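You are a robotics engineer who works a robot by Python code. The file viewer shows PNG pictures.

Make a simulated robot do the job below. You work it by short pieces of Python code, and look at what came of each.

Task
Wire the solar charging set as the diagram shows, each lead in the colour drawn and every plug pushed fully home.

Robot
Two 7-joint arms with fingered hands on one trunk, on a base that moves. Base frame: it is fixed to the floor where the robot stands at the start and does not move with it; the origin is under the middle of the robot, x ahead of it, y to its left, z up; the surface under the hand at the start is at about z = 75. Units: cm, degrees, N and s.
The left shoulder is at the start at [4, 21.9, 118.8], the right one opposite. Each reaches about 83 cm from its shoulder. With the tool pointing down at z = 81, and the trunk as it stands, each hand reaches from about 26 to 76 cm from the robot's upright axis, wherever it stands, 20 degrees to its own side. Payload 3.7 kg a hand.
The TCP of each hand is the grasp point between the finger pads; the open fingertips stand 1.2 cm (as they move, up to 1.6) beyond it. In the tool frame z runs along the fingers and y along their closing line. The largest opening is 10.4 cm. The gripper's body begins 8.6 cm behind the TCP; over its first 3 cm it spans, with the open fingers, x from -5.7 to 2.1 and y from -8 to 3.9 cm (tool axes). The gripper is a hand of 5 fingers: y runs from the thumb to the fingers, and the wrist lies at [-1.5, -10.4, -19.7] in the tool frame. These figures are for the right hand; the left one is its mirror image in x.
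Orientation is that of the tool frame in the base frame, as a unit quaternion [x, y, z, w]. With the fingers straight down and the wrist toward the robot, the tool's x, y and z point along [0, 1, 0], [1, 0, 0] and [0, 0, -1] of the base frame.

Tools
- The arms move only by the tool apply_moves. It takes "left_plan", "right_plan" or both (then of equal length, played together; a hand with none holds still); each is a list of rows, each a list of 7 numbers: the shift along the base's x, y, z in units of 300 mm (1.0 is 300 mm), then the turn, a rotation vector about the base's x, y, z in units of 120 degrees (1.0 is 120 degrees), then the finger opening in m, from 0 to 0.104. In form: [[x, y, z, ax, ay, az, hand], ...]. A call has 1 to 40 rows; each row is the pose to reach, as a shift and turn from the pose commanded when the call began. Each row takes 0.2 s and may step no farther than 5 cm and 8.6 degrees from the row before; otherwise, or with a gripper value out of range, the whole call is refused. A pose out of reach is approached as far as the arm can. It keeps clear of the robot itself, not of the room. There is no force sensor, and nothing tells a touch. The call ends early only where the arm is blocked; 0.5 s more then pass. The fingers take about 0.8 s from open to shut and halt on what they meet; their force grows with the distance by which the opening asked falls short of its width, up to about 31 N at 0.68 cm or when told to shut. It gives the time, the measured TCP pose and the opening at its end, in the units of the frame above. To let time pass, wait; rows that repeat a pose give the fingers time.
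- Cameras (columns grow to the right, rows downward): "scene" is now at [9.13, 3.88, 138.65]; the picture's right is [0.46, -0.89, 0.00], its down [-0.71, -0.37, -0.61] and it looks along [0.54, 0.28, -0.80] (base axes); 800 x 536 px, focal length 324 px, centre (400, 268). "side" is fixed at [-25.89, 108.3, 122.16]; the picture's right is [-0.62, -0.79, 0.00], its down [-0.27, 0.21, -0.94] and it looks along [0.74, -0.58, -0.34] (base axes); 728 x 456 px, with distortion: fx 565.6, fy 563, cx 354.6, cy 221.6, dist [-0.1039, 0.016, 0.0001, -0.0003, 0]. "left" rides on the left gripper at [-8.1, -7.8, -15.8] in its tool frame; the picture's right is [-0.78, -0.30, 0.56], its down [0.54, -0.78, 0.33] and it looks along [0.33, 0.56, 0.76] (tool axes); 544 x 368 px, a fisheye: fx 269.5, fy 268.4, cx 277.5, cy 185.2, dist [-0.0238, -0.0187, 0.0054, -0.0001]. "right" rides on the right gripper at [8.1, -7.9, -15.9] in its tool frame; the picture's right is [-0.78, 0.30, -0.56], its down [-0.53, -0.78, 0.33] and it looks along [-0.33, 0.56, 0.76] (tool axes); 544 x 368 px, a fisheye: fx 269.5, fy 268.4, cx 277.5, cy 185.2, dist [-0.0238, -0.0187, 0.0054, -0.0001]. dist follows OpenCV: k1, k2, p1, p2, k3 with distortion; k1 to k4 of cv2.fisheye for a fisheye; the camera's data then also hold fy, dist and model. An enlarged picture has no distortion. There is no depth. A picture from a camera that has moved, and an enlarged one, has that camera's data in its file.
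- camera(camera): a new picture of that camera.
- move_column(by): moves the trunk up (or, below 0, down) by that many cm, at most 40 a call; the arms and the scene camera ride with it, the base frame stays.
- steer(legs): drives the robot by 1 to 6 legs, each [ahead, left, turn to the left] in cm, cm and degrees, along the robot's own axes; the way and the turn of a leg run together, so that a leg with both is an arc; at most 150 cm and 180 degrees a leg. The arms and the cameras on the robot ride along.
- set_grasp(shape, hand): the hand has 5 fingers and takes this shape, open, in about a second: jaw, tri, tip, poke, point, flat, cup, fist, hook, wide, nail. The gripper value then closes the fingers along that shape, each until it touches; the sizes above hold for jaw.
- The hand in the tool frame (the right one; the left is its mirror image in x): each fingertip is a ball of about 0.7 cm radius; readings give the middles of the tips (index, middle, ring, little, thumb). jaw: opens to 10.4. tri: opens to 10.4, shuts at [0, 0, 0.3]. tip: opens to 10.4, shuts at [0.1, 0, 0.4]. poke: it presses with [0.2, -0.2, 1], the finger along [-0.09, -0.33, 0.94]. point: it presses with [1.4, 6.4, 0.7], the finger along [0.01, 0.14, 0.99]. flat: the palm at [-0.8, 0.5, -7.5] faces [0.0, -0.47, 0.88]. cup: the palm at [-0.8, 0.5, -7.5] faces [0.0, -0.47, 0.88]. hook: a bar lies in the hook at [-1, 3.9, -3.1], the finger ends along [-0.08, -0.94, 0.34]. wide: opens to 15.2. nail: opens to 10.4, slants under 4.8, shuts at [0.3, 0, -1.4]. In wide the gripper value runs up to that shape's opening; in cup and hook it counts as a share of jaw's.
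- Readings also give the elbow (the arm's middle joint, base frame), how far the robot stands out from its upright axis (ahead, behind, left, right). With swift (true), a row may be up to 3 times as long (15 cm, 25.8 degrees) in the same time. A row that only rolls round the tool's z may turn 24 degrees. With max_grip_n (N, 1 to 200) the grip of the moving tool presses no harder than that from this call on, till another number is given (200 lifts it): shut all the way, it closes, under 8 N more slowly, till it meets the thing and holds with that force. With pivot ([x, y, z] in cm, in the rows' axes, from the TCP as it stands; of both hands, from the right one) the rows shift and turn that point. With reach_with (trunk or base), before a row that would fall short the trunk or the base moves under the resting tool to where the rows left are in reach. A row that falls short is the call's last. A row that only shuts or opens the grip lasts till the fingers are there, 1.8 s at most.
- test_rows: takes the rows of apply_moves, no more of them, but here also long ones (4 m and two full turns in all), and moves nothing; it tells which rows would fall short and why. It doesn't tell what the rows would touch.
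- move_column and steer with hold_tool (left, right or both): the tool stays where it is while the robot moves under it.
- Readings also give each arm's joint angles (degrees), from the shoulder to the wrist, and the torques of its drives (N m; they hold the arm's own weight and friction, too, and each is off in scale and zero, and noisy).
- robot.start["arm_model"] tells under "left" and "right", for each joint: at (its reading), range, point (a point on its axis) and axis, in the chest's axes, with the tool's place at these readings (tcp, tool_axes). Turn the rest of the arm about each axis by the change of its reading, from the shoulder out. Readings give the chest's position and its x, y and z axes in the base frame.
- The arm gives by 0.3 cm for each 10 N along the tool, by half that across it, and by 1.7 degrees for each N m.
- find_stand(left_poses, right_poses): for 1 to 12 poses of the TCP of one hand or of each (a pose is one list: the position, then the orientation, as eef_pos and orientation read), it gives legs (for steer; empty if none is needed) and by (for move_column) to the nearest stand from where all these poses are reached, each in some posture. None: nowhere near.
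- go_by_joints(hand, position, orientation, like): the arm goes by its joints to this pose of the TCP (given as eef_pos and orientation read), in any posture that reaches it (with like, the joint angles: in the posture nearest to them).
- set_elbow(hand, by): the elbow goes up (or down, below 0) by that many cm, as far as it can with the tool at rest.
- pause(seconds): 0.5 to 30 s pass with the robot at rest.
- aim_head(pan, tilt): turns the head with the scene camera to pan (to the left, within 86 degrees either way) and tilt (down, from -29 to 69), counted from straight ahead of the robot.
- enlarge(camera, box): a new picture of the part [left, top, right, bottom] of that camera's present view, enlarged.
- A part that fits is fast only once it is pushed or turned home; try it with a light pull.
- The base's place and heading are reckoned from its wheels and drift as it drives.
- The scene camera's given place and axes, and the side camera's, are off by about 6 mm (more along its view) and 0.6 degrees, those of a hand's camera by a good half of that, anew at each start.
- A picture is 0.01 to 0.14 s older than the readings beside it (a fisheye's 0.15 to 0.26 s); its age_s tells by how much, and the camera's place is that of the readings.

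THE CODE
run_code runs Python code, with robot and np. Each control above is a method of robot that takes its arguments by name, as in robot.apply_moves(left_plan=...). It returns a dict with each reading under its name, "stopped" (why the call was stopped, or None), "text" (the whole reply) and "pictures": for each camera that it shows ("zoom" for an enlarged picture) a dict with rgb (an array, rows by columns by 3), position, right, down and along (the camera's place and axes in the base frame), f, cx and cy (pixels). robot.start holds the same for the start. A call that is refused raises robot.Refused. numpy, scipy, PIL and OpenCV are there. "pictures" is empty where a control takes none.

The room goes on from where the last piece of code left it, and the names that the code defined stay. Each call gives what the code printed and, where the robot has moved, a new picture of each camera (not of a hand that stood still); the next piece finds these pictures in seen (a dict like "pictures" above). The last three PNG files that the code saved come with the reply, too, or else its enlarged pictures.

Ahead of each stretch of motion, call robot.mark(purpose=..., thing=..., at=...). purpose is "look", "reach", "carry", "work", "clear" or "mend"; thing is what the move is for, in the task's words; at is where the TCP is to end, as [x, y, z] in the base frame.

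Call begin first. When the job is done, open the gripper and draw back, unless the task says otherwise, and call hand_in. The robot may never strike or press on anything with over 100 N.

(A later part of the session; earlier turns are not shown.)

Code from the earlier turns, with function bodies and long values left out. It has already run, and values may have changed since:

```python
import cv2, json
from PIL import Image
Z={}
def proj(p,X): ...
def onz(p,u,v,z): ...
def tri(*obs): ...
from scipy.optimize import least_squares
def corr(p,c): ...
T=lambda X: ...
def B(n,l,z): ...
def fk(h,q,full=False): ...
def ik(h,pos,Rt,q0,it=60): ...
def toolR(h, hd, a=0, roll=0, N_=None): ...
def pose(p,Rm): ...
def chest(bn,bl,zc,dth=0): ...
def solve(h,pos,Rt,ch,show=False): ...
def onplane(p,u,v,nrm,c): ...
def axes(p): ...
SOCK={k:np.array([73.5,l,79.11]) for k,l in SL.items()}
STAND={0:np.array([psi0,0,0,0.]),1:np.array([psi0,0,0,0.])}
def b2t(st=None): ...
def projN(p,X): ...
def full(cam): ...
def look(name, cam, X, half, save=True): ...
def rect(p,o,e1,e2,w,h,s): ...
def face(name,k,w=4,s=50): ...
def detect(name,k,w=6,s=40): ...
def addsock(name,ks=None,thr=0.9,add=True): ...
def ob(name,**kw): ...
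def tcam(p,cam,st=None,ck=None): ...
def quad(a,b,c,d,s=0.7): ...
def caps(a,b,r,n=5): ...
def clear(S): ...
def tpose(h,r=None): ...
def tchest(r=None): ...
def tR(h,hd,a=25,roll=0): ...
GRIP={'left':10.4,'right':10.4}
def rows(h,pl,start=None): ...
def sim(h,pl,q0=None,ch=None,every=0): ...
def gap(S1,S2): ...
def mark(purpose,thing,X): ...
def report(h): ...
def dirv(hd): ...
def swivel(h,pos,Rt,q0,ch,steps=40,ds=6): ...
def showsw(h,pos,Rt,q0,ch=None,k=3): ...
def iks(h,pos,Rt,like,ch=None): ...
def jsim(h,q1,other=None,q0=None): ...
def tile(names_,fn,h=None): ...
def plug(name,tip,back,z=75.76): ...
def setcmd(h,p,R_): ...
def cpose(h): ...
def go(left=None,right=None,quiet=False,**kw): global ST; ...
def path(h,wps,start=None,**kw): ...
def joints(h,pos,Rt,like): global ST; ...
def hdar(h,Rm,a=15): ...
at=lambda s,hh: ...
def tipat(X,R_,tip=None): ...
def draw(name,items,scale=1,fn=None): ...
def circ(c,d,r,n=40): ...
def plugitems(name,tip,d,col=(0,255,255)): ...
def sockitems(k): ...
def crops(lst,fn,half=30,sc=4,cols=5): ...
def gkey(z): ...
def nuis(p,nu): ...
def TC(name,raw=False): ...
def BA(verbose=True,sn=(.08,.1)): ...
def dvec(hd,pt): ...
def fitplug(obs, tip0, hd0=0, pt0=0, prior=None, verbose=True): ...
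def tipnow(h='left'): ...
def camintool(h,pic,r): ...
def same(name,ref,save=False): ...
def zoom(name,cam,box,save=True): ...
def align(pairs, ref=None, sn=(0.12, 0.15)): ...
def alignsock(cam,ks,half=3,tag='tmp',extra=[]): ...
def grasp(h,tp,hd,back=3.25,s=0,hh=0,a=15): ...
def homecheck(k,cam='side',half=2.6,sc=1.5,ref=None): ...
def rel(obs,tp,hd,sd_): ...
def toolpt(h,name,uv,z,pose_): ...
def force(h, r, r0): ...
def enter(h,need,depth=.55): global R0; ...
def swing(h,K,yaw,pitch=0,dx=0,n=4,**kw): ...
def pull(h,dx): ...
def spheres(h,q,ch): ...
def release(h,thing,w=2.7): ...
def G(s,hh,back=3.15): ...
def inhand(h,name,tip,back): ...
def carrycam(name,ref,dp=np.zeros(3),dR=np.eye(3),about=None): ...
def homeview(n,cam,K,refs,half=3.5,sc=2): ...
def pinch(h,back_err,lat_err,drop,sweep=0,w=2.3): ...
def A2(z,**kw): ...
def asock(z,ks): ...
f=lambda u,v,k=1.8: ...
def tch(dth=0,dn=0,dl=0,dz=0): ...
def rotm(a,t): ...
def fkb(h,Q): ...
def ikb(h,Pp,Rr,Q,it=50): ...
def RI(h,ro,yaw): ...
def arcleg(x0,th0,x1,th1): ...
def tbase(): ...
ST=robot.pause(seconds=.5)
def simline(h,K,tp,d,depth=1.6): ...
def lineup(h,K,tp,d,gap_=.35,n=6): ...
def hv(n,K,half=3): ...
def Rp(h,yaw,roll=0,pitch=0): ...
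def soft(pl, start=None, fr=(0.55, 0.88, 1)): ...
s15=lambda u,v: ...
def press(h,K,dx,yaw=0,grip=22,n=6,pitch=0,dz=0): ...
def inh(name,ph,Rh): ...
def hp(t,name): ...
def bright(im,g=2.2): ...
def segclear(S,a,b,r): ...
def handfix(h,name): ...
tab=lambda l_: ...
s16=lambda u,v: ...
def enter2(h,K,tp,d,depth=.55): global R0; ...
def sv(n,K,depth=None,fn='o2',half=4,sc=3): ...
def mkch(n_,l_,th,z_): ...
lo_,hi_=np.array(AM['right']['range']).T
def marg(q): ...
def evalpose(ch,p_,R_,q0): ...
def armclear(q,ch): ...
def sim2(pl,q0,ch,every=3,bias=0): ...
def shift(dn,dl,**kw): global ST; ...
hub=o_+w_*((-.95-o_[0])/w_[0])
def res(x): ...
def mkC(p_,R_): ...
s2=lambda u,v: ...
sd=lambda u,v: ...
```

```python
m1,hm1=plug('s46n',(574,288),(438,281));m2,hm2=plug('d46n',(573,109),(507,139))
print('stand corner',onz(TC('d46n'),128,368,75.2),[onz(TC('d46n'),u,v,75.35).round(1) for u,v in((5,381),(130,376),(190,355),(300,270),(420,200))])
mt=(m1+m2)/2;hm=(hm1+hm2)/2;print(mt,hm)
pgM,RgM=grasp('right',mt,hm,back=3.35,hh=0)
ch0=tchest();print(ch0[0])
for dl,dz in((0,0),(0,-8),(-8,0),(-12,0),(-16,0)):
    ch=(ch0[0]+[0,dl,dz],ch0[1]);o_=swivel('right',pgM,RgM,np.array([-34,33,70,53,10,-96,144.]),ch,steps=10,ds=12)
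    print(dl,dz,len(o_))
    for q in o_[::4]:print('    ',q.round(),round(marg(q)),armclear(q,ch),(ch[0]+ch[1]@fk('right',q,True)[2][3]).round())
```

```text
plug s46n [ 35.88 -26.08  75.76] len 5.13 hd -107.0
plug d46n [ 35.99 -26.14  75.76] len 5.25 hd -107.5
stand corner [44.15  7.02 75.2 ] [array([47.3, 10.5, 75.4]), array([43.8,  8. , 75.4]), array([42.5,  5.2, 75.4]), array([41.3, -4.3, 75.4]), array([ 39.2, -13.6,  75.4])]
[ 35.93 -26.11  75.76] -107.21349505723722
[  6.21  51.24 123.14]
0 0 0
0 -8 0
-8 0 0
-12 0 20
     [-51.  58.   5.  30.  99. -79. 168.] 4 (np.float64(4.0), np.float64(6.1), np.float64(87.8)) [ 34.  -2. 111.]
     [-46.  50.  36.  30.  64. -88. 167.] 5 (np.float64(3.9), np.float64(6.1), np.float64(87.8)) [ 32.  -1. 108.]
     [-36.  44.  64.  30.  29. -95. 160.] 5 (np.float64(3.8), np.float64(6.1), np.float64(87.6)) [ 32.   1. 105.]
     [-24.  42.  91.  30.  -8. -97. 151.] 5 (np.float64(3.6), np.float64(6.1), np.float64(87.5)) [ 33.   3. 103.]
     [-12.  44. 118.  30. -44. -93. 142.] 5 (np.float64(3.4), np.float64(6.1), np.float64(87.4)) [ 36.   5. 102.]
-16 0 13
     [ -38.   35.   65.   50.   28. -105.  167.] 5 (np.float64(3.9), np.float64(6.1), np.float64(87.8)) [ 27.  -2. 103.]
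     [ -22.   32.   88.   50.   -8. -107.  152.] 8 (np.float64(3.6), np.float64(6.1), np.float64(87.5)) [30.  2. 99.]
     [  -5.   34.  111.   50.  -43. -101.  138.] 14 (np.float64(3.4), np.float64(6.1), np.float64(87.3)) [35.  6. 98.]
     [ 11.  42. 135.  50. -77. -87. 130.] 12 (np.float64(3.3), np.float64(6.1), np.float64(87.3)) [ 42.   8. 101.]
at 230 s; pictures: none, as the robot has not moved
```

```python
im0=Z['d27f']['rgb'].astype(float);zoom('d46f','side',[300,240,570,410],False);im1=Z['d46f']['rgb'].astype(float)
g0=cv2.cvtColor(im0.astype(np.float32),cv2.COLOR_RGB2GRAY)[20:70,265:400];g1=cv2.cvtColor(im1.astype(np.float32),cv2.COLOR_RGB2GRAY)[20:70,265:400]
Image.fromarray(np.vstack([Z['d27f']['rgb'][:110,200:600],Z['d46f']['rgb'][:110,200:600]])).resize((1200,660)).save('t1.png')
pgM,RgM=grasp('right',mt,hm,back=3.35,hh=1.6)
p0,R0_=cpose('right');pr=p0+[.15,0,0];rel_=[(pr,R0_,1.6),(pr,R0_,2.3),(pr,R0_,2.7)]
DN2,DL2=2.5,-17.5
pride=pgM-[DN2,DL2,0]+[-.5,1,4];Rride=Rp('right',-101,5,8)
GRIP['right']=2.7
plA=path('right',[(pr+[-1.5,.5,3],Rp('right',-3,-11,2),2.7),(np.array([58,22,82]),Rp('right',-8,0,12),2.7),(np.array([46,18.5,81.5]),Rp('right',-32,12,17),2.6),(np.array([38,7,81]),Rp('right',-70,14,17),2.6),(pride,Rride,2.5)],start=(pr,R0_),v=4)
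print(len(plA),pride)
qA=sim2(plA,ST['right_joint angles'],ch0,bias=2)
chP=(ch0[0]+[DN2,DL2,0],ch0[1])
plB=path('right',[(pgM+[-.1,.2,1.5],RgM,2.5),(pgM,RgM,2.5),(pgM-[0,0,1.5],RgM,2.5)],start=(pride+[DN2,DL2,0],Rride));qB=sim2(plB,qA,chP,bias=2)
GRIP['right']=0
pp=pgM-[0,0,1.5];pU=np.array([38,-19.5,83.5]);RU=Rp('right',-90,14,17)
plU=path('right',[(pp+[0,1,5],Rp('right',-102,5,6),0),(pU,RU,0)],start=(pp,RgM));qU=sim2(plU,qB,chP,bias=2)
RT=RI('right',-11,-2);TIPr=np.array([3.5,-.35,-.4])
for lI in(51,57):
    dl=lI-chP[0][1];chI=(chP[0]+[-DN2,dl,0],chP[1]);print('stand',chI[0])
    plC=path('right',[(np.array([39,10,84]),Rp('right',-60,14,18),0),(np.array([47,19.5,84]),Rp('right',-28,8,14),0),(np.array([60,20,83]),Rp('right',-4,-6,5),0),(tipat([70.8,14,83.3],RT,TIPr),RT,0),(tipat([72,5.5,82.6],RT,TIPr),RT,0),(tipat([72.6,3,80.5],RT,TIPr),RT,0),(tipat(SOCK['T+']-[.6,0,0],RT,TIPr),RT,0),(tipat(SOCK['T+']+[2,0,0],RT,TIPr),RT,0)],start=(pU+[-DN2,dl,0],RU),v=3)
    qD=sim2(plC,qU,chI,bias=2,every=2);print(armclear(qD,chI))
```

```text
19 [33.82 -4.47 79.84]
   0 True [70. 20. 81.] [  -6.   39.   16.   83.  -11. -100.  121.] el [38. 23. 99.] (13.0, 10) 2.0 5.9
   3 True [60. 22. 82.] [ -28.   26.   27.  114.  -12. -102.  131.] el [26. 19. 97.] (8.7, 4) 13.0 7.9
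   6 True [48. 20. 82.] [-41.   7.  34. 129. -14. -98. 145.] el [14. 21. 98.] (7.3, 23) 23.7 6.5
   9 True [42. 15. 81.] [-43.  -3.  44. 130. -12. -98. 153.] el [ 9. 24. 99.] (8.2, 23) 29.0 5.8
   12 True [38.  7. 81.] [ -40.   -4.   58.  122.   -6. -103.  158.] el [10. 25. 98.] (6.3, 20) 31.9 5.5
   15 True [35.  0. 80.] [ -35.    6.   73.  105.    1. -113.  158.] el [15. 22. 97.] (7.8, 30) 28.2 5.8
   16 False [34. -2. 80.] [ -35.   10.   76.   97.    3. -113.  159.] el [17. 20. 98.] (6.5, 30) 27.1 5.6
   17 False [34. -4. 80.] [ -38.   15.   75.   90.    9. -113.  163.] el [18. 18. 99.] (6.3, 30) 26.4 5.5
   18 False [34. -4. 80.] [ -43.   18.   72.   86.   18. -113.  170.] el [ 18.  16. 101.] (6.3, 30) 26.1 5.6
  worst stand (6.3, 20, 12) margin 2
   0 False [ 36. -22.  80.] [ -44.   20.   71.   82.   22. -113.  170.] el [ 21.  -2. 102.] (7.2, 30) 26.6 5.3
   1 False [ 37. -23.  78.] [ -44.   24.   70.   74.   26. -113.  170.] el [ 23.  -3. 102.] (6.3, 30) 26.6 4.4
   3 True [ 37. -23.  75.] [ -40.   28.   69.   62.   26. -109.  168.] el [ 26.  -3. 102.] (4.4, 30) 26.2 1.3
   4 True [ 37. -23.  74.] [ -39.   28.   69.   60.   25. -108.  168.] el [ 26.  -3. 102.] (4.0, 30) 26.1 0.5
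  worst stand (4.0, 30, 4) margin 2
   0 True [ 37. -23.  76.] [ -41.   25.   70.   69.   24. -111.  169.] el [ 24.  -3. 102.] (5.1, 30) 26.1 2.3
   1 False [ 37. -22.  79.] [ -43.   21.   71.   80.   22. -113.  170.] el [ 22.  -2. 101.] (6.6, 30) 26.3 4.5
   2 False [ 37. -22.  80.] [ -44.   18.   72.   89.   19. -113.  170.] el [ 20.  -2. 101.] (7.9, 30) 26.7 6.0
   3 False [ 37. -21.  82.] [ -45.   14.   72.   96.   17. -113.  170.] el [ 18.  -1. 101.] (9.0, 30) 27.3 7.1
   6 True [ 38. -20.  83.] [ -45.    8.   69.  108.   10. -110.  170.] el [ 15.   1. 101.] (10.3, 30) 28.4 8.0
  worst stand (5.1, 30, 0) margin 2
stand [  6.21  51.   123.14]
   0 True [36. -0. 84.] [ -46.    6.   67.  113.    8. -109.  168.] el [ 12.  19. 101.] (10.1, 20) 31.0 8.0
   2 True [37.  5. 84.] [ -47.    1.   59.  124.    3. -107.  165.] el [  9.  21. 101.] (8.4, 20) 32.9 8.3
   4 True [39. 10. 84.] [ -48.   -1.   50.  132.   -3. -104.  161.] el [  8.  21. 101.] (8.3, 20) 31.5 8.4
   6 True [42. 16. 84.] [ -46.    3.   40.  135.   -9. -106.  156.] el [ 10.  21. 100.] (9.5, 23) 29.0 8.7
   8 True [46. 19. 84.] [ -43.    9.   34.  134.  -10. -107.  148.] el [14. 19. 99.] (8.3, 23) 25.5 9.1
   10 True [52. 20. 84.] [ -39.   19.   32.  127.   -9. -108.  140.] el [20. 18. 99.] (6.6, 23) 20.6 9.5
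   12 True [58. 20. 83.] [ -32.   29.   28.  117.   -7. -107.  131.] el [26. 17. 99.] (6.7, 4) 14.9 9.1
   14 True [63. 19. 83.] [ -26.   36.   26.  106.   -5. -104.  125.] el [ 31.  17. 100.] (6.8, 10) 9.8 8.4
   16 True [67. 14. 82.] [-23.  42.  27.  93.  -3. -97. 120.] el [ 34.  17. 101.] (6.9, 10) 5.5 7.7
   18 True [68.  9. 82.] [-26.  44.  31.  85.  -0. -89. 117.] el [ 34.  16. 102.] (3.7, 13) 4.4 7.3
   20 True [69.  4. 81.] [-28.  46.  35.  76.   2. -79. 114.] el [ 34.  15. 103.] (1.7, 10) 3.6 6.1
   22 True [71.  2. 78.] [-20.  47.  29.  63.   0. -72. 115.] el [ 37.  16. 103.] (1.4, 35) 1.7 3.3
   23 True [72.  2. 78.] [-17.  48.  27.  59.   0. -71. 114.] el [ 38.  17. 103.] (1.8, 35) 0.4 3.3
  worst stand (1.2, 35, 21) margin 4
(np.float64(1.8), np.float64(3.9), np.float64(88.2))
stand [  6.21  57.   123.14]
   0 True [36.  4. 84.] [ -46.    7.   68.  111.    9. -108.  168.] el [ 12.  24. 101.] (9.2, 20) 31.6 8.0
   2 True [37.  7. 84.] [ -49.    3.   64.  119.    7. -102.  161.] el [ 10.  25. 102.] (8.4, 20) 32.7 8.3
   4 True [39. 11. 84.] [-51.   1.  58. 125.   4. -96. 156.] el [  8.  26. 102.] (8.3, 20) 31.3 8.4
   6 True [43. 16. 84.] [-51.   3.  50. 130.  -1. -97. 150.] el [  9.  25. 102.] (9.2, 23) 28.7 8.7
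   8 True [47. 19. 84.] [-49.   9.  44. 130.  -2. -97. 144.] el [ 12.  23. 102.] (8.2, 23) 25.2 9.1
   10 True [52. 20. 84.] [-45.  20.  41. 123.  -2. -99. 137.] el [ 18.  21. 101.] (6.6, 23) 20.2 9.5
   12 True [58. 20. 83.] [-40.  30.  37. 114.  -1. -98. 129.] el [ 24.  20. 101.] (6.7, 4) 14.6 9.0
   14 True [63. 19. 83.] [-34.  38.  34. 102.  -0. -96. 124.] el [ 29.  20. 102.] (6.8, 10) 9.5 8.3
   16 True [67. 14. 82.] [-30.  44.  33.  88.   2. -89. 119.] el [ 33.  20. 103.] (6.9, 10) 5.4 7.6
   18 True [68.  9. 82.] [-32.  46.  37.  79.   4. -80. 115.] el [ 34.  20. 104.] (3.5, 13) 4.3 7.2
   20 True [69.  4. 81.] [-31.  49.  38.  66.   6. -70. 112.] el [ 35.  20. 105.] (1.7, 10) 3.6 6.1
   22 True [71.  2. 78.] [-22.  51.  31.  52.   4. -62. 111.] el [ 38.  22. 105.] (2.7, 9) 1.7 3.3
   23 True [72.  2. 78.] [-17.  52.  29.  47.   4. -60. 111.] el [ 39.  23. 105.] (3.2, 35) 0.4 3.3
  worst stand (1.5, 9, 21) margin 4
(np.float64(3.2), np.float64(3.9), np.float64(88.2))
at 230 s; pictures: t1.png
```

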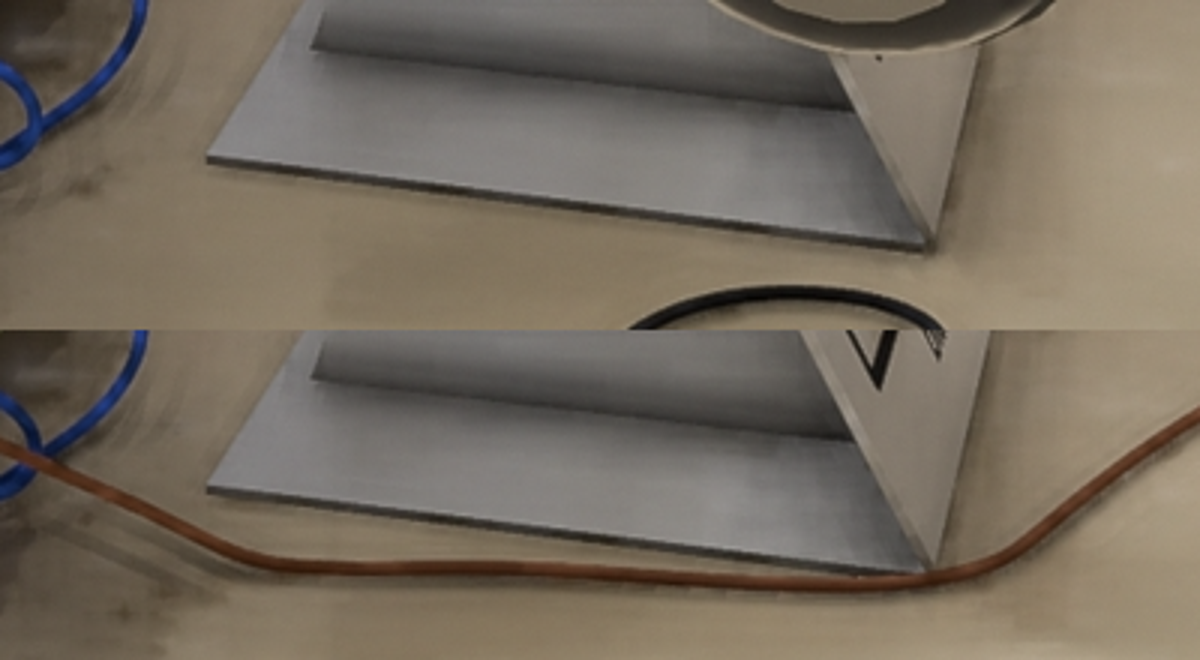

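```python
def planpick(DN2,DL2):
    sh=np.array([DN2,DL2,0]);pride=pgM-sh+[-.5,.3,3.6];Rride=Rp('right',-102,5,6)
    GRIP['right']=2.7
    A=path('right',[(pr+[-1.5,.5,3],Rp('right',-3,-11,2),2.7),(np.array([58,22,82]),Rp('right',-8,0,12),2.7),(np.array([45,18,81]),Rp('right',-36,13,16),2.6),(np.array([36,6,80.3]),Rp('right',-74,16,14),2.6),(pride,Rride,2.5)],start=(pr,R0_),v=4)
    B=path('right',[(pgM-sh+[-.1,.1,1.5],RgM,2.5),(pgM-sh,RgM,2.5),(pgM-sh-[0,0,1.5],RgM,2.5)],start=(pride,Rride))
    GRIP['right']=0
    U=path('right',[(pp-sh+[0,.5,4],Rp('right',-102,6,5),0),(pU-sh,RU,0)],start=(pp-sh,RgM))
    return A,B,U
pU=np.array([38.5,-21,82]);RU=Rp('right',-90,15,14)
for DN2,DL2 in((5,-14),(5,-16),(8,-14)):
    A,B,U=planpick(DN2,DL2);print('==',DN2,DL2,len(A),len(B),len(U))
    r_=robot.test_rows(right_plan=rows('right',A+B+U,cpose('right')));print(r_['text'][:260].split('right fingertips')[0])
    q=np.array(ST['right_joint angles']);c_,Rc=ch0
    for nm,pl_ in(('A',A),('B',B),('U',U)):
        for p_,R_,g_ in pl_:
            pp_,_,pts,axs=fk('right',q,True);J=np.r_[np.cross(axs,pp_-pts).T/30,axs.T];nv=np.linalg.svd(J)[2][-1]
            gq=np.exp(-(q-lo_)/8)-np.exp(-(hi_-q)/8);q=q+nv*np.clip(25*(gq@nv),-6,6);q,ok=ik('right',Rc.T@(p_-c_),Rc.T@R_,q)
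        ch=ch0 if nm=='A' else(c_+[DN2,DL2,0],Rc);print('  ',nm,ok,q.round(),armclear(q,ch))
```

```text
== 5 -14 19 5 6
every row is in reach

   A True [ -35.   18.   86.   77.    3. -111.  152.] (np.float64(8.7), np.float64(11.2), np.float64(91.2))
   B True [ -30.   28.   87.   53.    1. -105.  152.] (np.float64(3.6), np.float64(6.2), np.float64(87.6))
   U True [ -32.    6.   88.   98.   -2. -103.  146.] (np.float64(9.7), np.float64(10.8), np.float64(89.1))
== 5 -16 19 5 6
every row is in reach

   A False [ -34.   15.   85.   82.    2. -113.  153.] (np.float64(8.5), np.float64(10.8), np.float64(90.4))
   B True [ -31.   24.   84.   60.    4. -109.  154.] (np.float64(3.7), np.float64(6.2), np.float64(87.6))
   U True [ -33.    4.   84.  102.   -1. -104.  149.] (np.float64(9.8), np.float64(10.8), np.float64(89.1))
== 8 -14 19 5 6
every row is in reach

   A True [ -37.   14.   87.   80.    5. -110.  151.] (np.float64(11.3), np.float64(13.7), np.float64(91.2))
   B True [ -33.   24.   88.   57.    3. -106.  151.] (np.float64(3.6), np.float64(6.2), np.float64(87.6))
   U True [ -35.    2.   89.  101.    1. -101.  146.] (np.float64(9.7), np.float64(10.8), np.float64(89.6))
at 230 s; pictures: scene, side
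```

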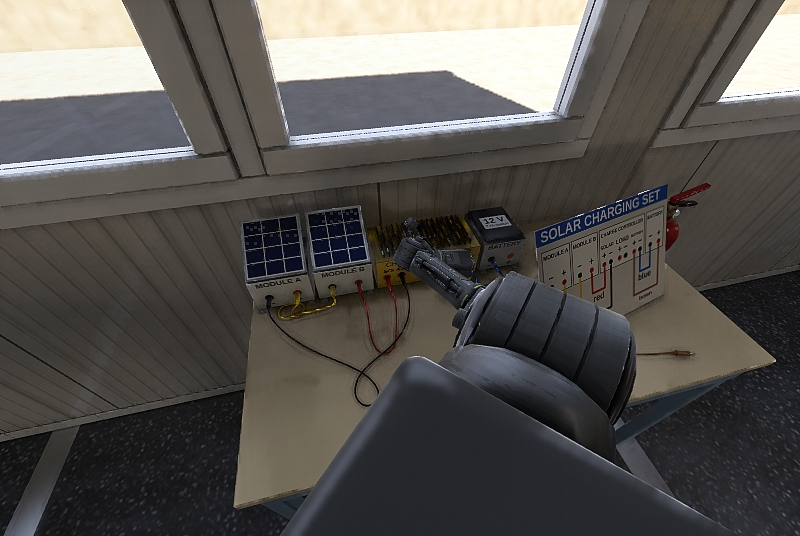

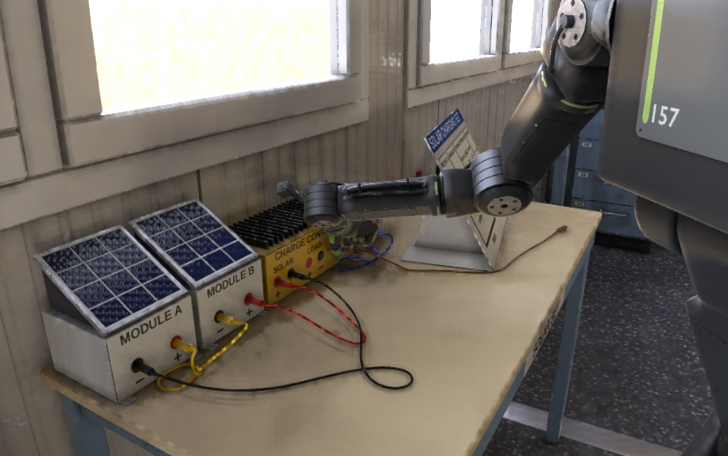

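```python
DN2,DL2=5,-14
pr=p0+[.15,0,0]
A,B,U=planpick(DN2,DL2)
rel_=[(pr,R0_,1.5),(pr+[0,.1,0],R0_,2.1),(pr+[0,.2,.05],R0_,2.4)]
A=[(p_,R_,min(g_,2.5)) for p_,R_,g_ in A]
q=sim2(A,ST['right_joint angles'],ch0,bias=10,every=4)
mark('clear','brown lead, first plug',pr+[-1.5,.5,3])
go(right=rel_+A[:2],quiet=True)
mark('reach','brown lead, second plug',pgM-[0,0,1.5])
go(right=A[2:])
Image.fromarray(bright(hv('d47h','C+',3))).save('o1.png')
if not ST['stopped']:
    shift(DN2,DL2);report('right')
    STAND[5]=STAND[4].copy();cur=5
    look('s5c','scene',SOCK['L-']+[0,-2,0],11,False);addsock('s5c',add=False)
    look('r47','right',mt-2.5*dirv(hm),6)
```

```text
0 True [70. 20. 81.] [  -6.   39.   16.   83.  -12. -100.  121.] el [38. 23. 99.] (13.0, 10) 2.0 5.9
   4 True [56. 22. 82.] [ -31.   18.   30.  121.  -15. -101.  133.] el [21. 20. 97.] (8.6, 4) 16.7 7.5
   8 True [43. 17. 81.] [-40.  -6.  43. 130. -14. -95. 145.] el [ 9. 26. 98.] (7.9, 23) 27.9 5.5
   12 True [37.  7. 80.] [ -35.   -9.   65.  122.   -6. -100.  150.] el [ 9. 28. 97.] (7.4, 20) 33.2 5.0
   16 True [32. -5. 80.] [ -30.   10.   86.   92.   -3. -111.  147.] el [18. 22. 96.] (8.9, 30) 28.9 5.6
   18 True [31. -9. 79.] [ -29.   18.   92.   77.   -6. -111.  146.] el [22. 19. 97.] (8.6, 30) 27.8 5.7
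  worst stand (7.4, 23, 6) margin 4
  miss [-0.11  0.16  0.21] [-0.02  0.05  0.2 ] w 2.51
right t 236.4 tcp [31.18 -8.65 79.72] hd,pitch (-102.0, 6.0) w 2.51 q [-42.4, 19.6, 79.1, 76.3, 14.8, -109.7, 160.0] elbow [ 19.  16. 101.] tips [0.17, 1.93, -1.27] [0.19, -2.0, -1.43] chest [  5.91  51.11 123.2 ] {'stand': (9.0, 30), 'dev': (28.2, 30), 'wall': (37.0, 30), 'table': (5.9, 13)}
  miss [-0.15  0.02  0.27] [0.03 0.11 0.01] w 2.51
steer None (array([11.16, 36.81]), np.float64(43.34868873060597))
right t 238.3 tcp [ 36.43 -23.3   79.57] hd,pitch (-102.0, 5.8) w 2.51 q [-42.4, 19.5, 79.2, 76.4, 14.9, -109.7, 160.0] elbow [ 24.   1. 102.] tips [0.17, 1.93, -1.27] [0.19, -2.0, -1.43] chest [ 11.07  36.62 123.13] {'stand': (7.6, 30), 'dev': (27.4, 30), 'wall': (32.0, 30), 'table': (5.4, 23)}
s5c L+ 0.985 [0.   0.01 0.06] | s5c L- 0.974 [0.   0.01 0.03] |
at 238 s; pictures: scene, right, left, side, o1.png, r47.png
```

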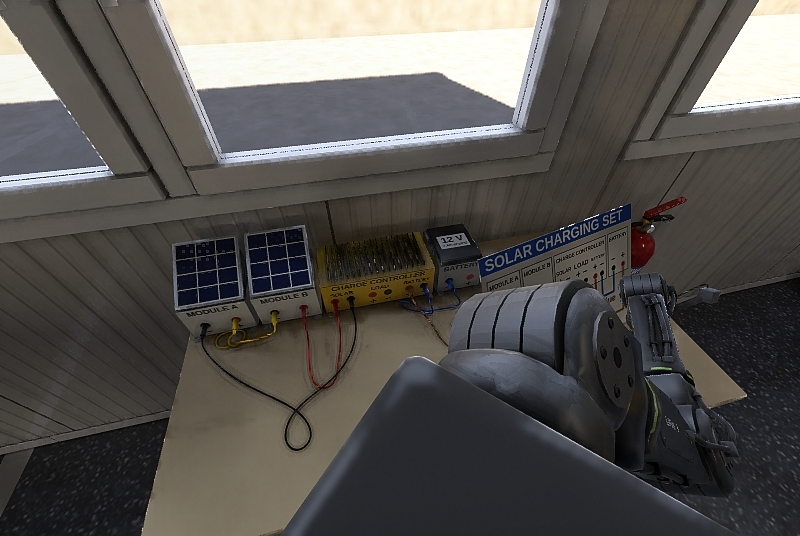

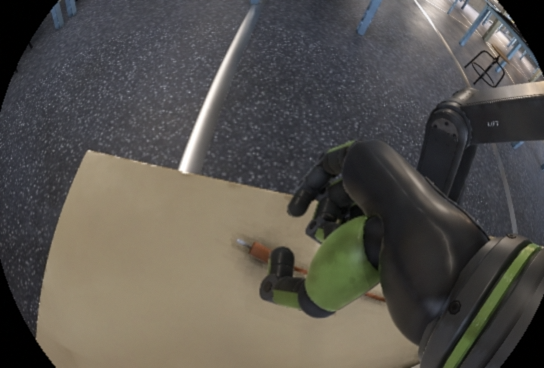

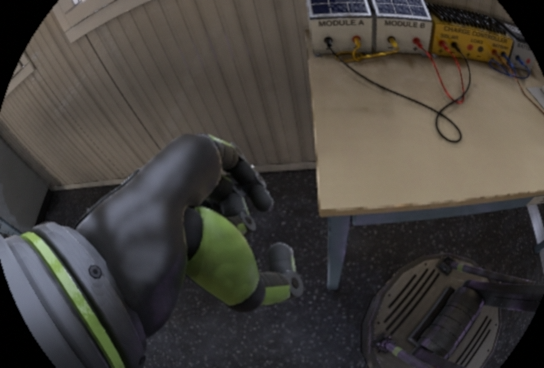

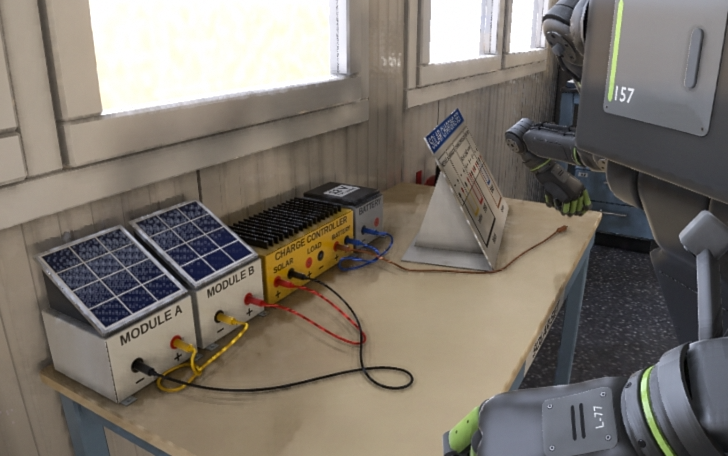

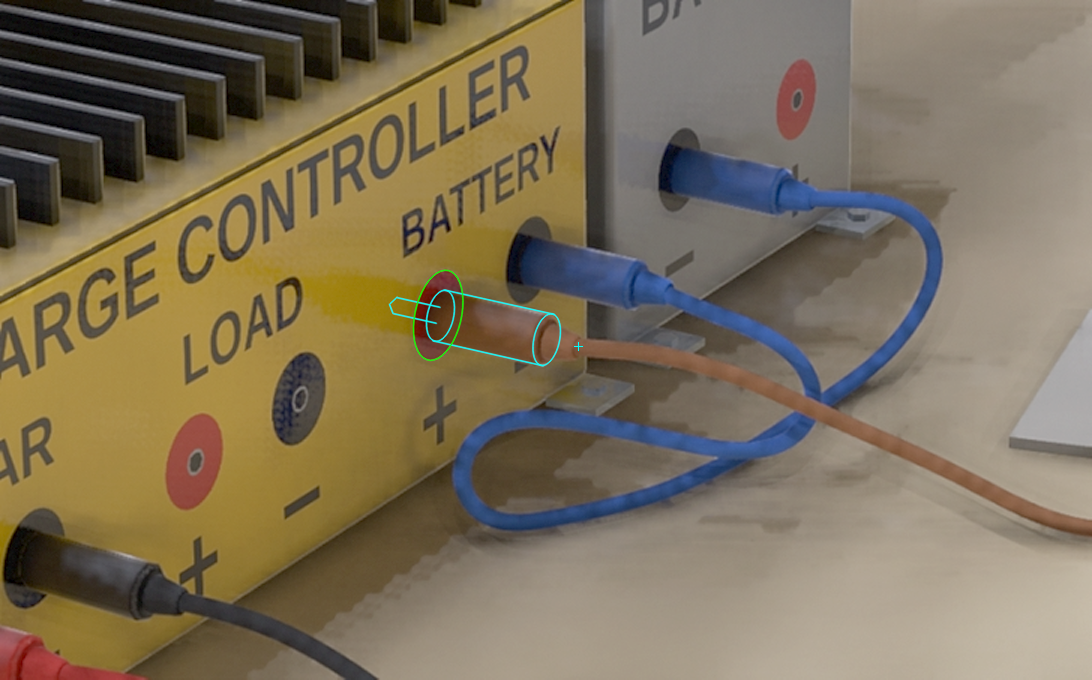

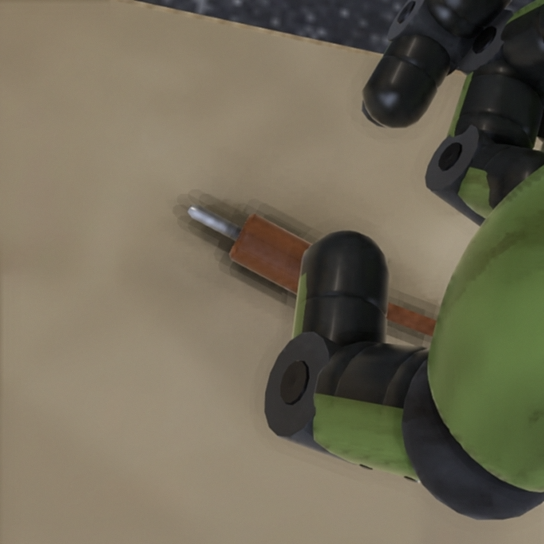

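```python
a1=onz(TC('r47'),188.5,210,75.76);e1=onz(TC('r47'),255,214,75.76);e2=onz(TC('r47'),310,243,75.76);e3=onz(TC('r47'),233,261,75.76);e4=onz(TC('r47'),295,293,75.76)
hh_=[np.degrees(np.arctan2(*(a-b)[[1,0]])) for a,b in((e1,e2),(e3,e4))];print(a1,hh_,mt,hm)
mt2=a1*.7+mt*.3;hm2=-106.5
pgM,RgM=grasp('right',mt2,hm2,back=3.35,hh=1.6)
plB=soft(path('right',[(pgM+[-.1,.0,1.5],RgM,2.5),(pgM,RgM,2.5)],v=2.5),fr=(.85,1))
r_=robot.test_rows(right_plan=rows('right',plB+[(pgM-[0,0,1.6],RgM,2.3)],cpose('right')));print(r_['text'][:60])
go(right=plB)
look('r48','right',mt2-2.5*dirv(hm2)+[0,0,.8],5);look('d48','side',mt2-3*dirv(hm2)+[0,0,1.5],5)
```

```text
[ 36.27 -26.14  75.76] [np.float64(-107.6180022582921), np.float64(-107.09184061844442)] [ 35.93 -26.11  75.76] -107.21349505723722
every row is in reach
right fingertips at the last pose, as 
right t 240.0 tcp [ 37.08 -22.83  75.96] hd,pitch (-106.7, 0.1) w 2.51 q [-37.7, 27.5, 77.7, 57.5, 15.6, -108.0, 158.3] elbow [ 29.   1. 101.] tips [0.17, 1.93, -1.27] [0.19, -2.0, -1.43] chest [ 11.03  36.63 123.18] {'stand': (4.2, 30), 'dev': (26.1, 30), 'wall': (29.9, 30), 'table': (1.9, 20)}
  miss [0.06 0.16 0.11] [-0.1   0.09 -0.2 ] w 2.51
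at 240 s; pictures: scene, right, side, r48.png, d48.png
```

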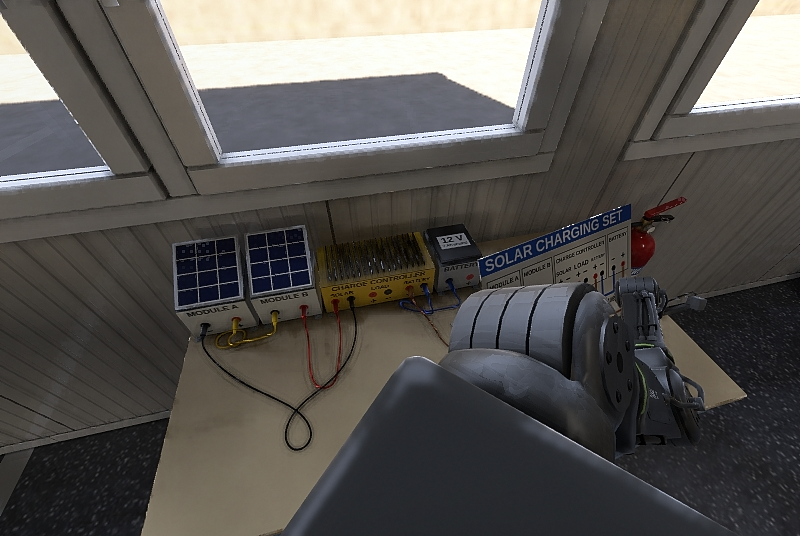

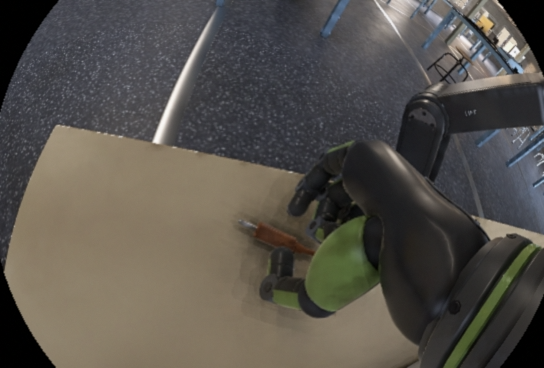

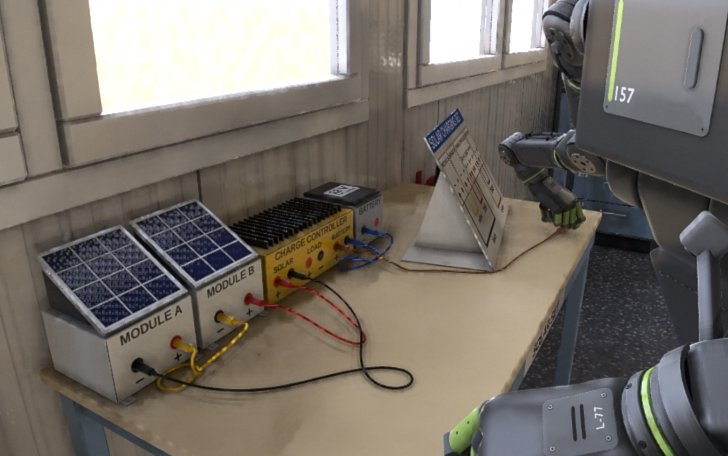

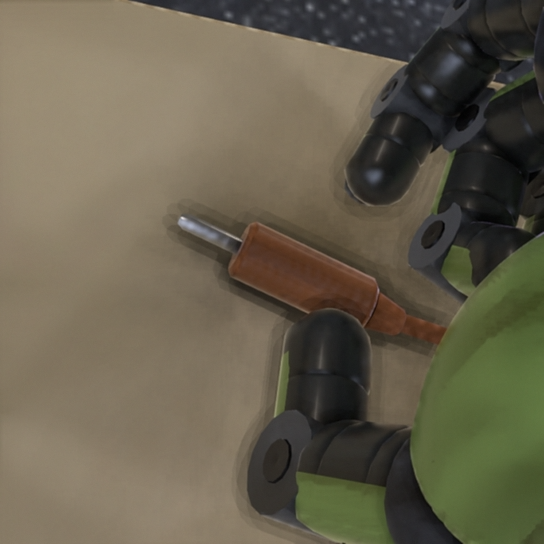

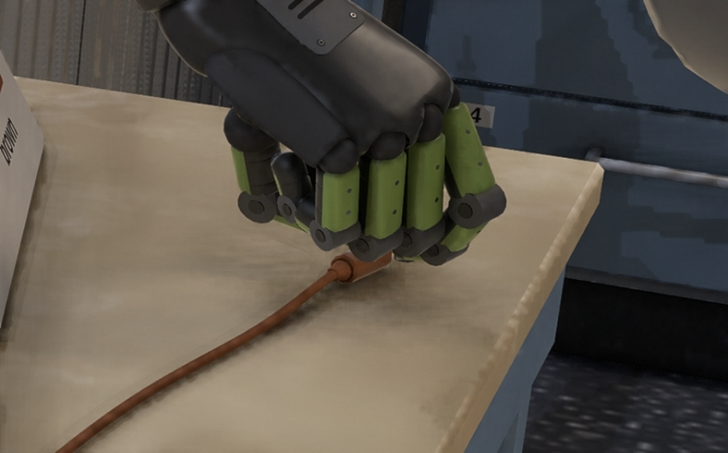

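```python
raw=TC('r48',True);ph,Rh=handfix('right','r48');print(ph,tpose('right')[0],cpose('right')[0])
def res(x):
    cam=dict(raw);cam['position']=raw['position']+x[:3];tip=np.array([x[3],x[4],75.75]);dv=dirv(x[5]);sdc=TC('d48')
    r=list((projN(cam,tip)[0]-[178.5,220])/1.5)+list((projN(cam,tip-5.1*dv)[0]-[402,323])/3)
    r+=list((projN(sdc,ph+x[:3]+Rh@hub)[0]-projN(sdc,tip-5.1*dv)[0]-np.array([256-334,206-273]))/1.2)
    return np.r_[r,x[:3]/.15]
s_=least_squares(res,np.r_[0,0,0,mt2[:2],hm2]);print(s_.x,s_.fun.round(1))
tipN=np.array([*s_.x[3:5],75.76]);pht=ph+s_.x[:3]
pgn,Rgn=grasp('right',tipN,s_.x[5],back=3.35,s=0,hh=1.6)
e=pht-pgn;be=-(e@dirv(hm2));le=e@Rgn[:,1];print('back err',be,'lat err',le,'z',e[2],pht)
```

```text
[ 37.01 -22.65  75.96] [ 37.08 -22.83  75.96] [ 37.02 -22.98  75.84]
[  -0.      0.     -0.05   36.24  -25.67 -107.19] [ 0.6  0.2 -1.2 -0.5  0.1  0.1 -0.   0.  -0.3]
back err -0.14092972792084052 lat err 0.07553019362312213 z 0.0630706254849116 [ 37.01 -22.65  75.91]
at 240 s; pictures: none, as the robot has not moved
```

```python
pinch('right',be,le+.05,1.5)
look('r49','right',mt2-2.5*dirv(hm2)+[0,0,.5],5);look('d49','side',mt2-3*dirv(hm2)+[0,0,1.5],5)
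```

```text
right t 242.7 tcp [ 37.3  -22.67  74.42] hd,pitch (-106.7, 0.1) w 0.7 q [-36.2, 28.2, 76.7, 54.1, 14.9, -105.4, 158.6] elbow [ 29.   1. 101.] tips [0.42, 0.94, -1.4] [0.34, -1.32, -1.53] chest [ 11.03  36.64 123.18] {'stand': (3.4, 30), 'dev': (25.6, 30), 'wall': (30.0, 30), 'table': (0.5, 20)}
  miss [0.12 0.21 0.07] [-0.1   0.09 -0.2 ] w 0.7
at 243 s; pictures: scene, right, side, r49.png, d49.png
```

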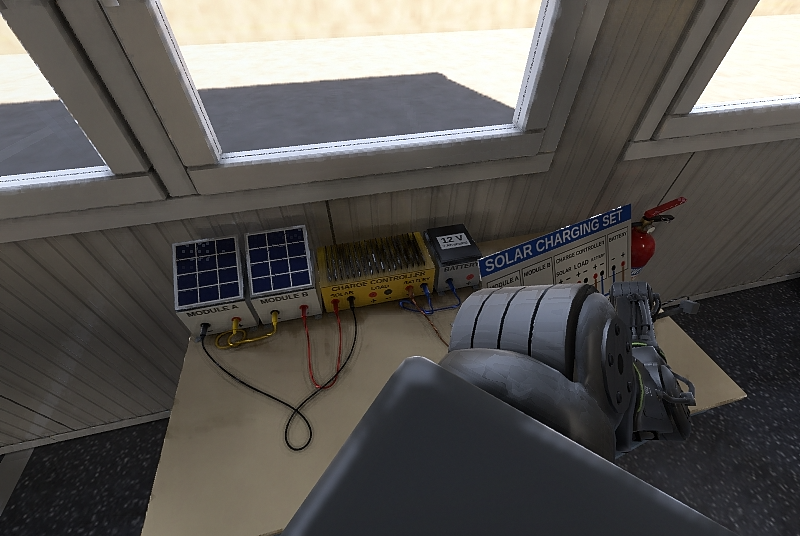

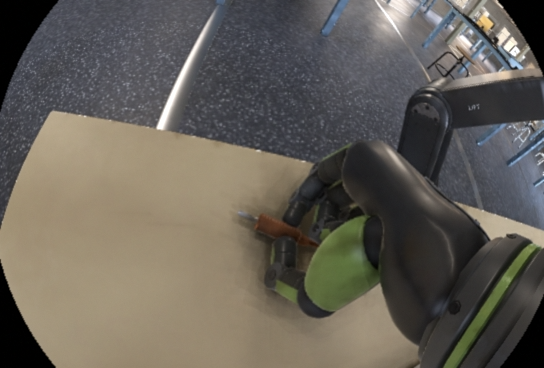

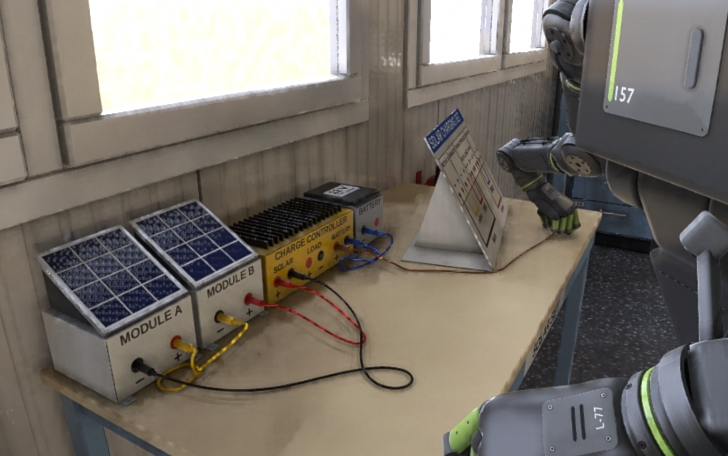

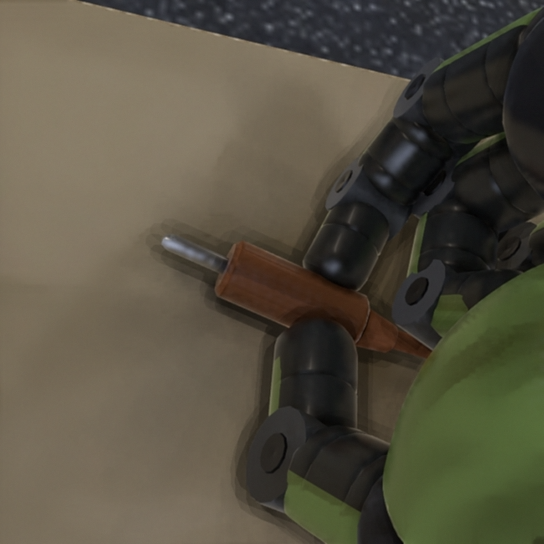

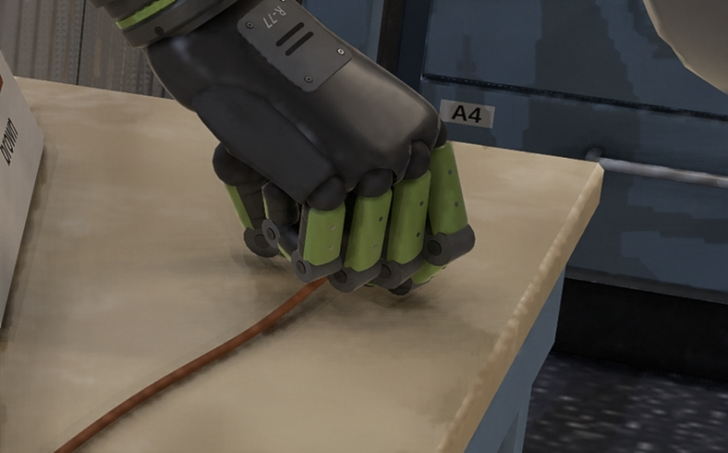

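```python
GRIP['right']=0
pc,Rc_=cpose('right');chP=tchest();xb,_=tbase();shI=np.array([5.2-xb[0],56-xb[1],0]);print(shI)
lift=[(pc+[0,0,.5],Rc_,0),(pc+[0,.1,1.4],Rp('right',-105.5,1,1),0)]
pU=np.array([42.5,-20.5,84]);RU=Rp('right',-80,15,17)
plU=lift+path('right',[(pc+[1.2,.8,5.2],Rp('right',-97,7,7),0),(pU,RU,0)],start=lift[-1][:2],v=3)
qU=sim2(plU,ST['right_joint angles'],chP,every=3,bias=2)
for t_ in(.33,.66,1):print(armclear(qU,(chP[0]+shI*t_,chP[1])),end=' ')
RT=RI('right',-10,-1);TIPr=np.array([3.6,-.3,-.3])
def mkT(p_,R_): return soft(path('right',[(np.array([39.5,10,84.5]),Rp('right',-58,14,18),0),(np.array([47,20,84.5]),Rp('right',-28,8,14),0),(np.array([60,20.5,83.5]),Rp('right',-4,-5,5),0),(tipat([71,13,83.2],RT,TIPr),RT,0)],start=(p_,R_),v=3.0),fr=(.85,1))
chI=(chP[0]+shI,chP[1]);print()
qD=sim2(mkT(pU+shI,RU),qU,chI,bias=2,every=3)
r_=robot.test_rows(right_plan=rows('right',plU,cpose('right')));print(r_['text'][:60])
if 'every row is in reach' in r_['text']:
    mark('carry','brown lead, second plug to battery +',tipat(SOCK['T+']-[.5,0,0],RT,TIPr))
    go(right=plU,max_grip_n=14)
    shift(*shI[:2]);report('right')
    STAND[6]=STAND[5].copy();cur=6
    look('s6c','scene',SOCK['L-']+[0,-2,0],11,False);addsock('s6c',add=False)
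    look('s6t','scene',SOCK['T-']+[0,0,0],11,False);addsock('s6t',add=False)
    look('s6a','scene',SOCK['A+']+[0,3,0],11,False)
    zoom('d50','side',[400,160,660,323]);tile(['s6a','s6t'],'t1')
```

```text
[-5.96 19.19  0.  ]
   0 True [ 37. -23.  75.] [ -37.   28.   77.   56.   15. -106.  158.] el [ 29.   0. 101.] (3.7, 30) 25.7 1.1
   3 True [ 38. -22.  79.] [ -40.   19.   78.   79.   13. -109.  159.] el [ 24.   2. 100.] (6.2, 30) 25.6 4.8
   6 True [ 41. -21.  83.] [ -43.   11.   76.   99.    9. -104.  156.] el [ 19.   3. 100.] (8.5, 30) 26.5 7.9
   8 True [ 42. -21.  84.] [ -44.    9.   75.  104.    7. -101.  155.] el [ 19.   4. 100.] (8.5, 20) 26.8 8.4
  worst stand (3.7, 30, 0) margin 6
(np.float64(9.0), np.float64(9.0), np.float64(92.3)) (np.float64(9.8), np.float64(9.5), np.float64(92.3)) (np.float64(11.5), np.float64(10.0), np.float64(92.3)) 
   0 True [37.  0. 84.] [ -44.    7.   74.  108.    6. -101.  154.] el [ 12.  24. 100.] (9.6, 20) 32.3 8.5
   3 True [39.  8. 84.] [-44.   0.  64. 123.   1. -99. 150.] el [  9.  26. 100.] (7.9, 20) 31.7 8.8
   6 True [43. 16. 84.] [ -44.    1.   51.  131.   -6. -101.  144.] el [ 9. 27. 99.] (9.6, 23) 28.6 9.2
   9 True [49. 20. 84.] [ -41.   11.   44.  128.   -7. -101.  134.] el [14. 24. 99.] (7.7, 23) 23.3 9.8
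   12 True [57. 20. 84.] [ -33.   26.   38.  114.   -6. -101.  124.] el [23. 22. 99.] (7.0, 4) 15.0 9.7
   15 True [64. 18. 83.] [-27.  37.  34.  98.  -4. -95. 117.] el [ 30.  21. 100.] (6.4, 10) 8.5 8.5
   18 True [68. 13. 82.] [-25.  42.  35.  84.  -1. -87. 112.] el [ 32.  21. 102.] (6.7, 13) 5.1 7.6
   19 True [68. 13. 82.] [-25.  42.  35.  84.  -1. -86. 112.] el [ 33.  21. 102.] (6.5, 13) 5.0 7.6
  worst stand (6.2, 10, 16) margin 13
every row is in reach
right fingertips at the last pose, as 
right t 245.0 tcp [ 42.49 -20.27  84.21] hd,pitch (-80.3, 17.3) w 0.5 q [-43.5, 9.1, 75.4, 103.6, 7.2, -100.5, 154.7] elbow [ 18.   4. 100.] tips [0.39, 0.81, -1.33] [0.22, -1.29, -1.53] chest [ 10.99  36.67 123.13] {'stand': (8.5, 20), 'dev': (26.7, 30), 'wall': (33.4, 30), 'table': (8.4, 13)}
  miss [-0.01  0.23  0.21] [-0.25 -0.12 -0.24] w 0.5
steer None (array([ 5.29, 55.95]), np.float64(43.24868873060597))
right t 247.1 tcp [36.33 -1.08 84.31] hd,pitch (-80.4, 17.4) w 0.5 q [-43.5, 9.1, 75.4, 103.7, 7.2, -100.6, 154.8] elbow [ 13.  23. 100.] tips [0.39, 0.81, -1.33] [0.29, -1.32, -1.65] chest [  4.86  55.93 123.11] {'stand': (10.3, 20), 'dev': (31.9, 30), 'wall': (39.6, 30), 'table': (8.5, 13)}
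s6c L+ 0.988 [ 0.   -0.06 -0.1 ] | s6c L- 0.974 [ 0.   -0.07 -0.13] | 
s6t L- 0.971 [ 0.   -0.07 -0.13] | s6t T+ 0.99 [ 0.   -0.24 -0.29] |
at 247 s; pictures: scene, right, left, side, d50.png, t1.png
```

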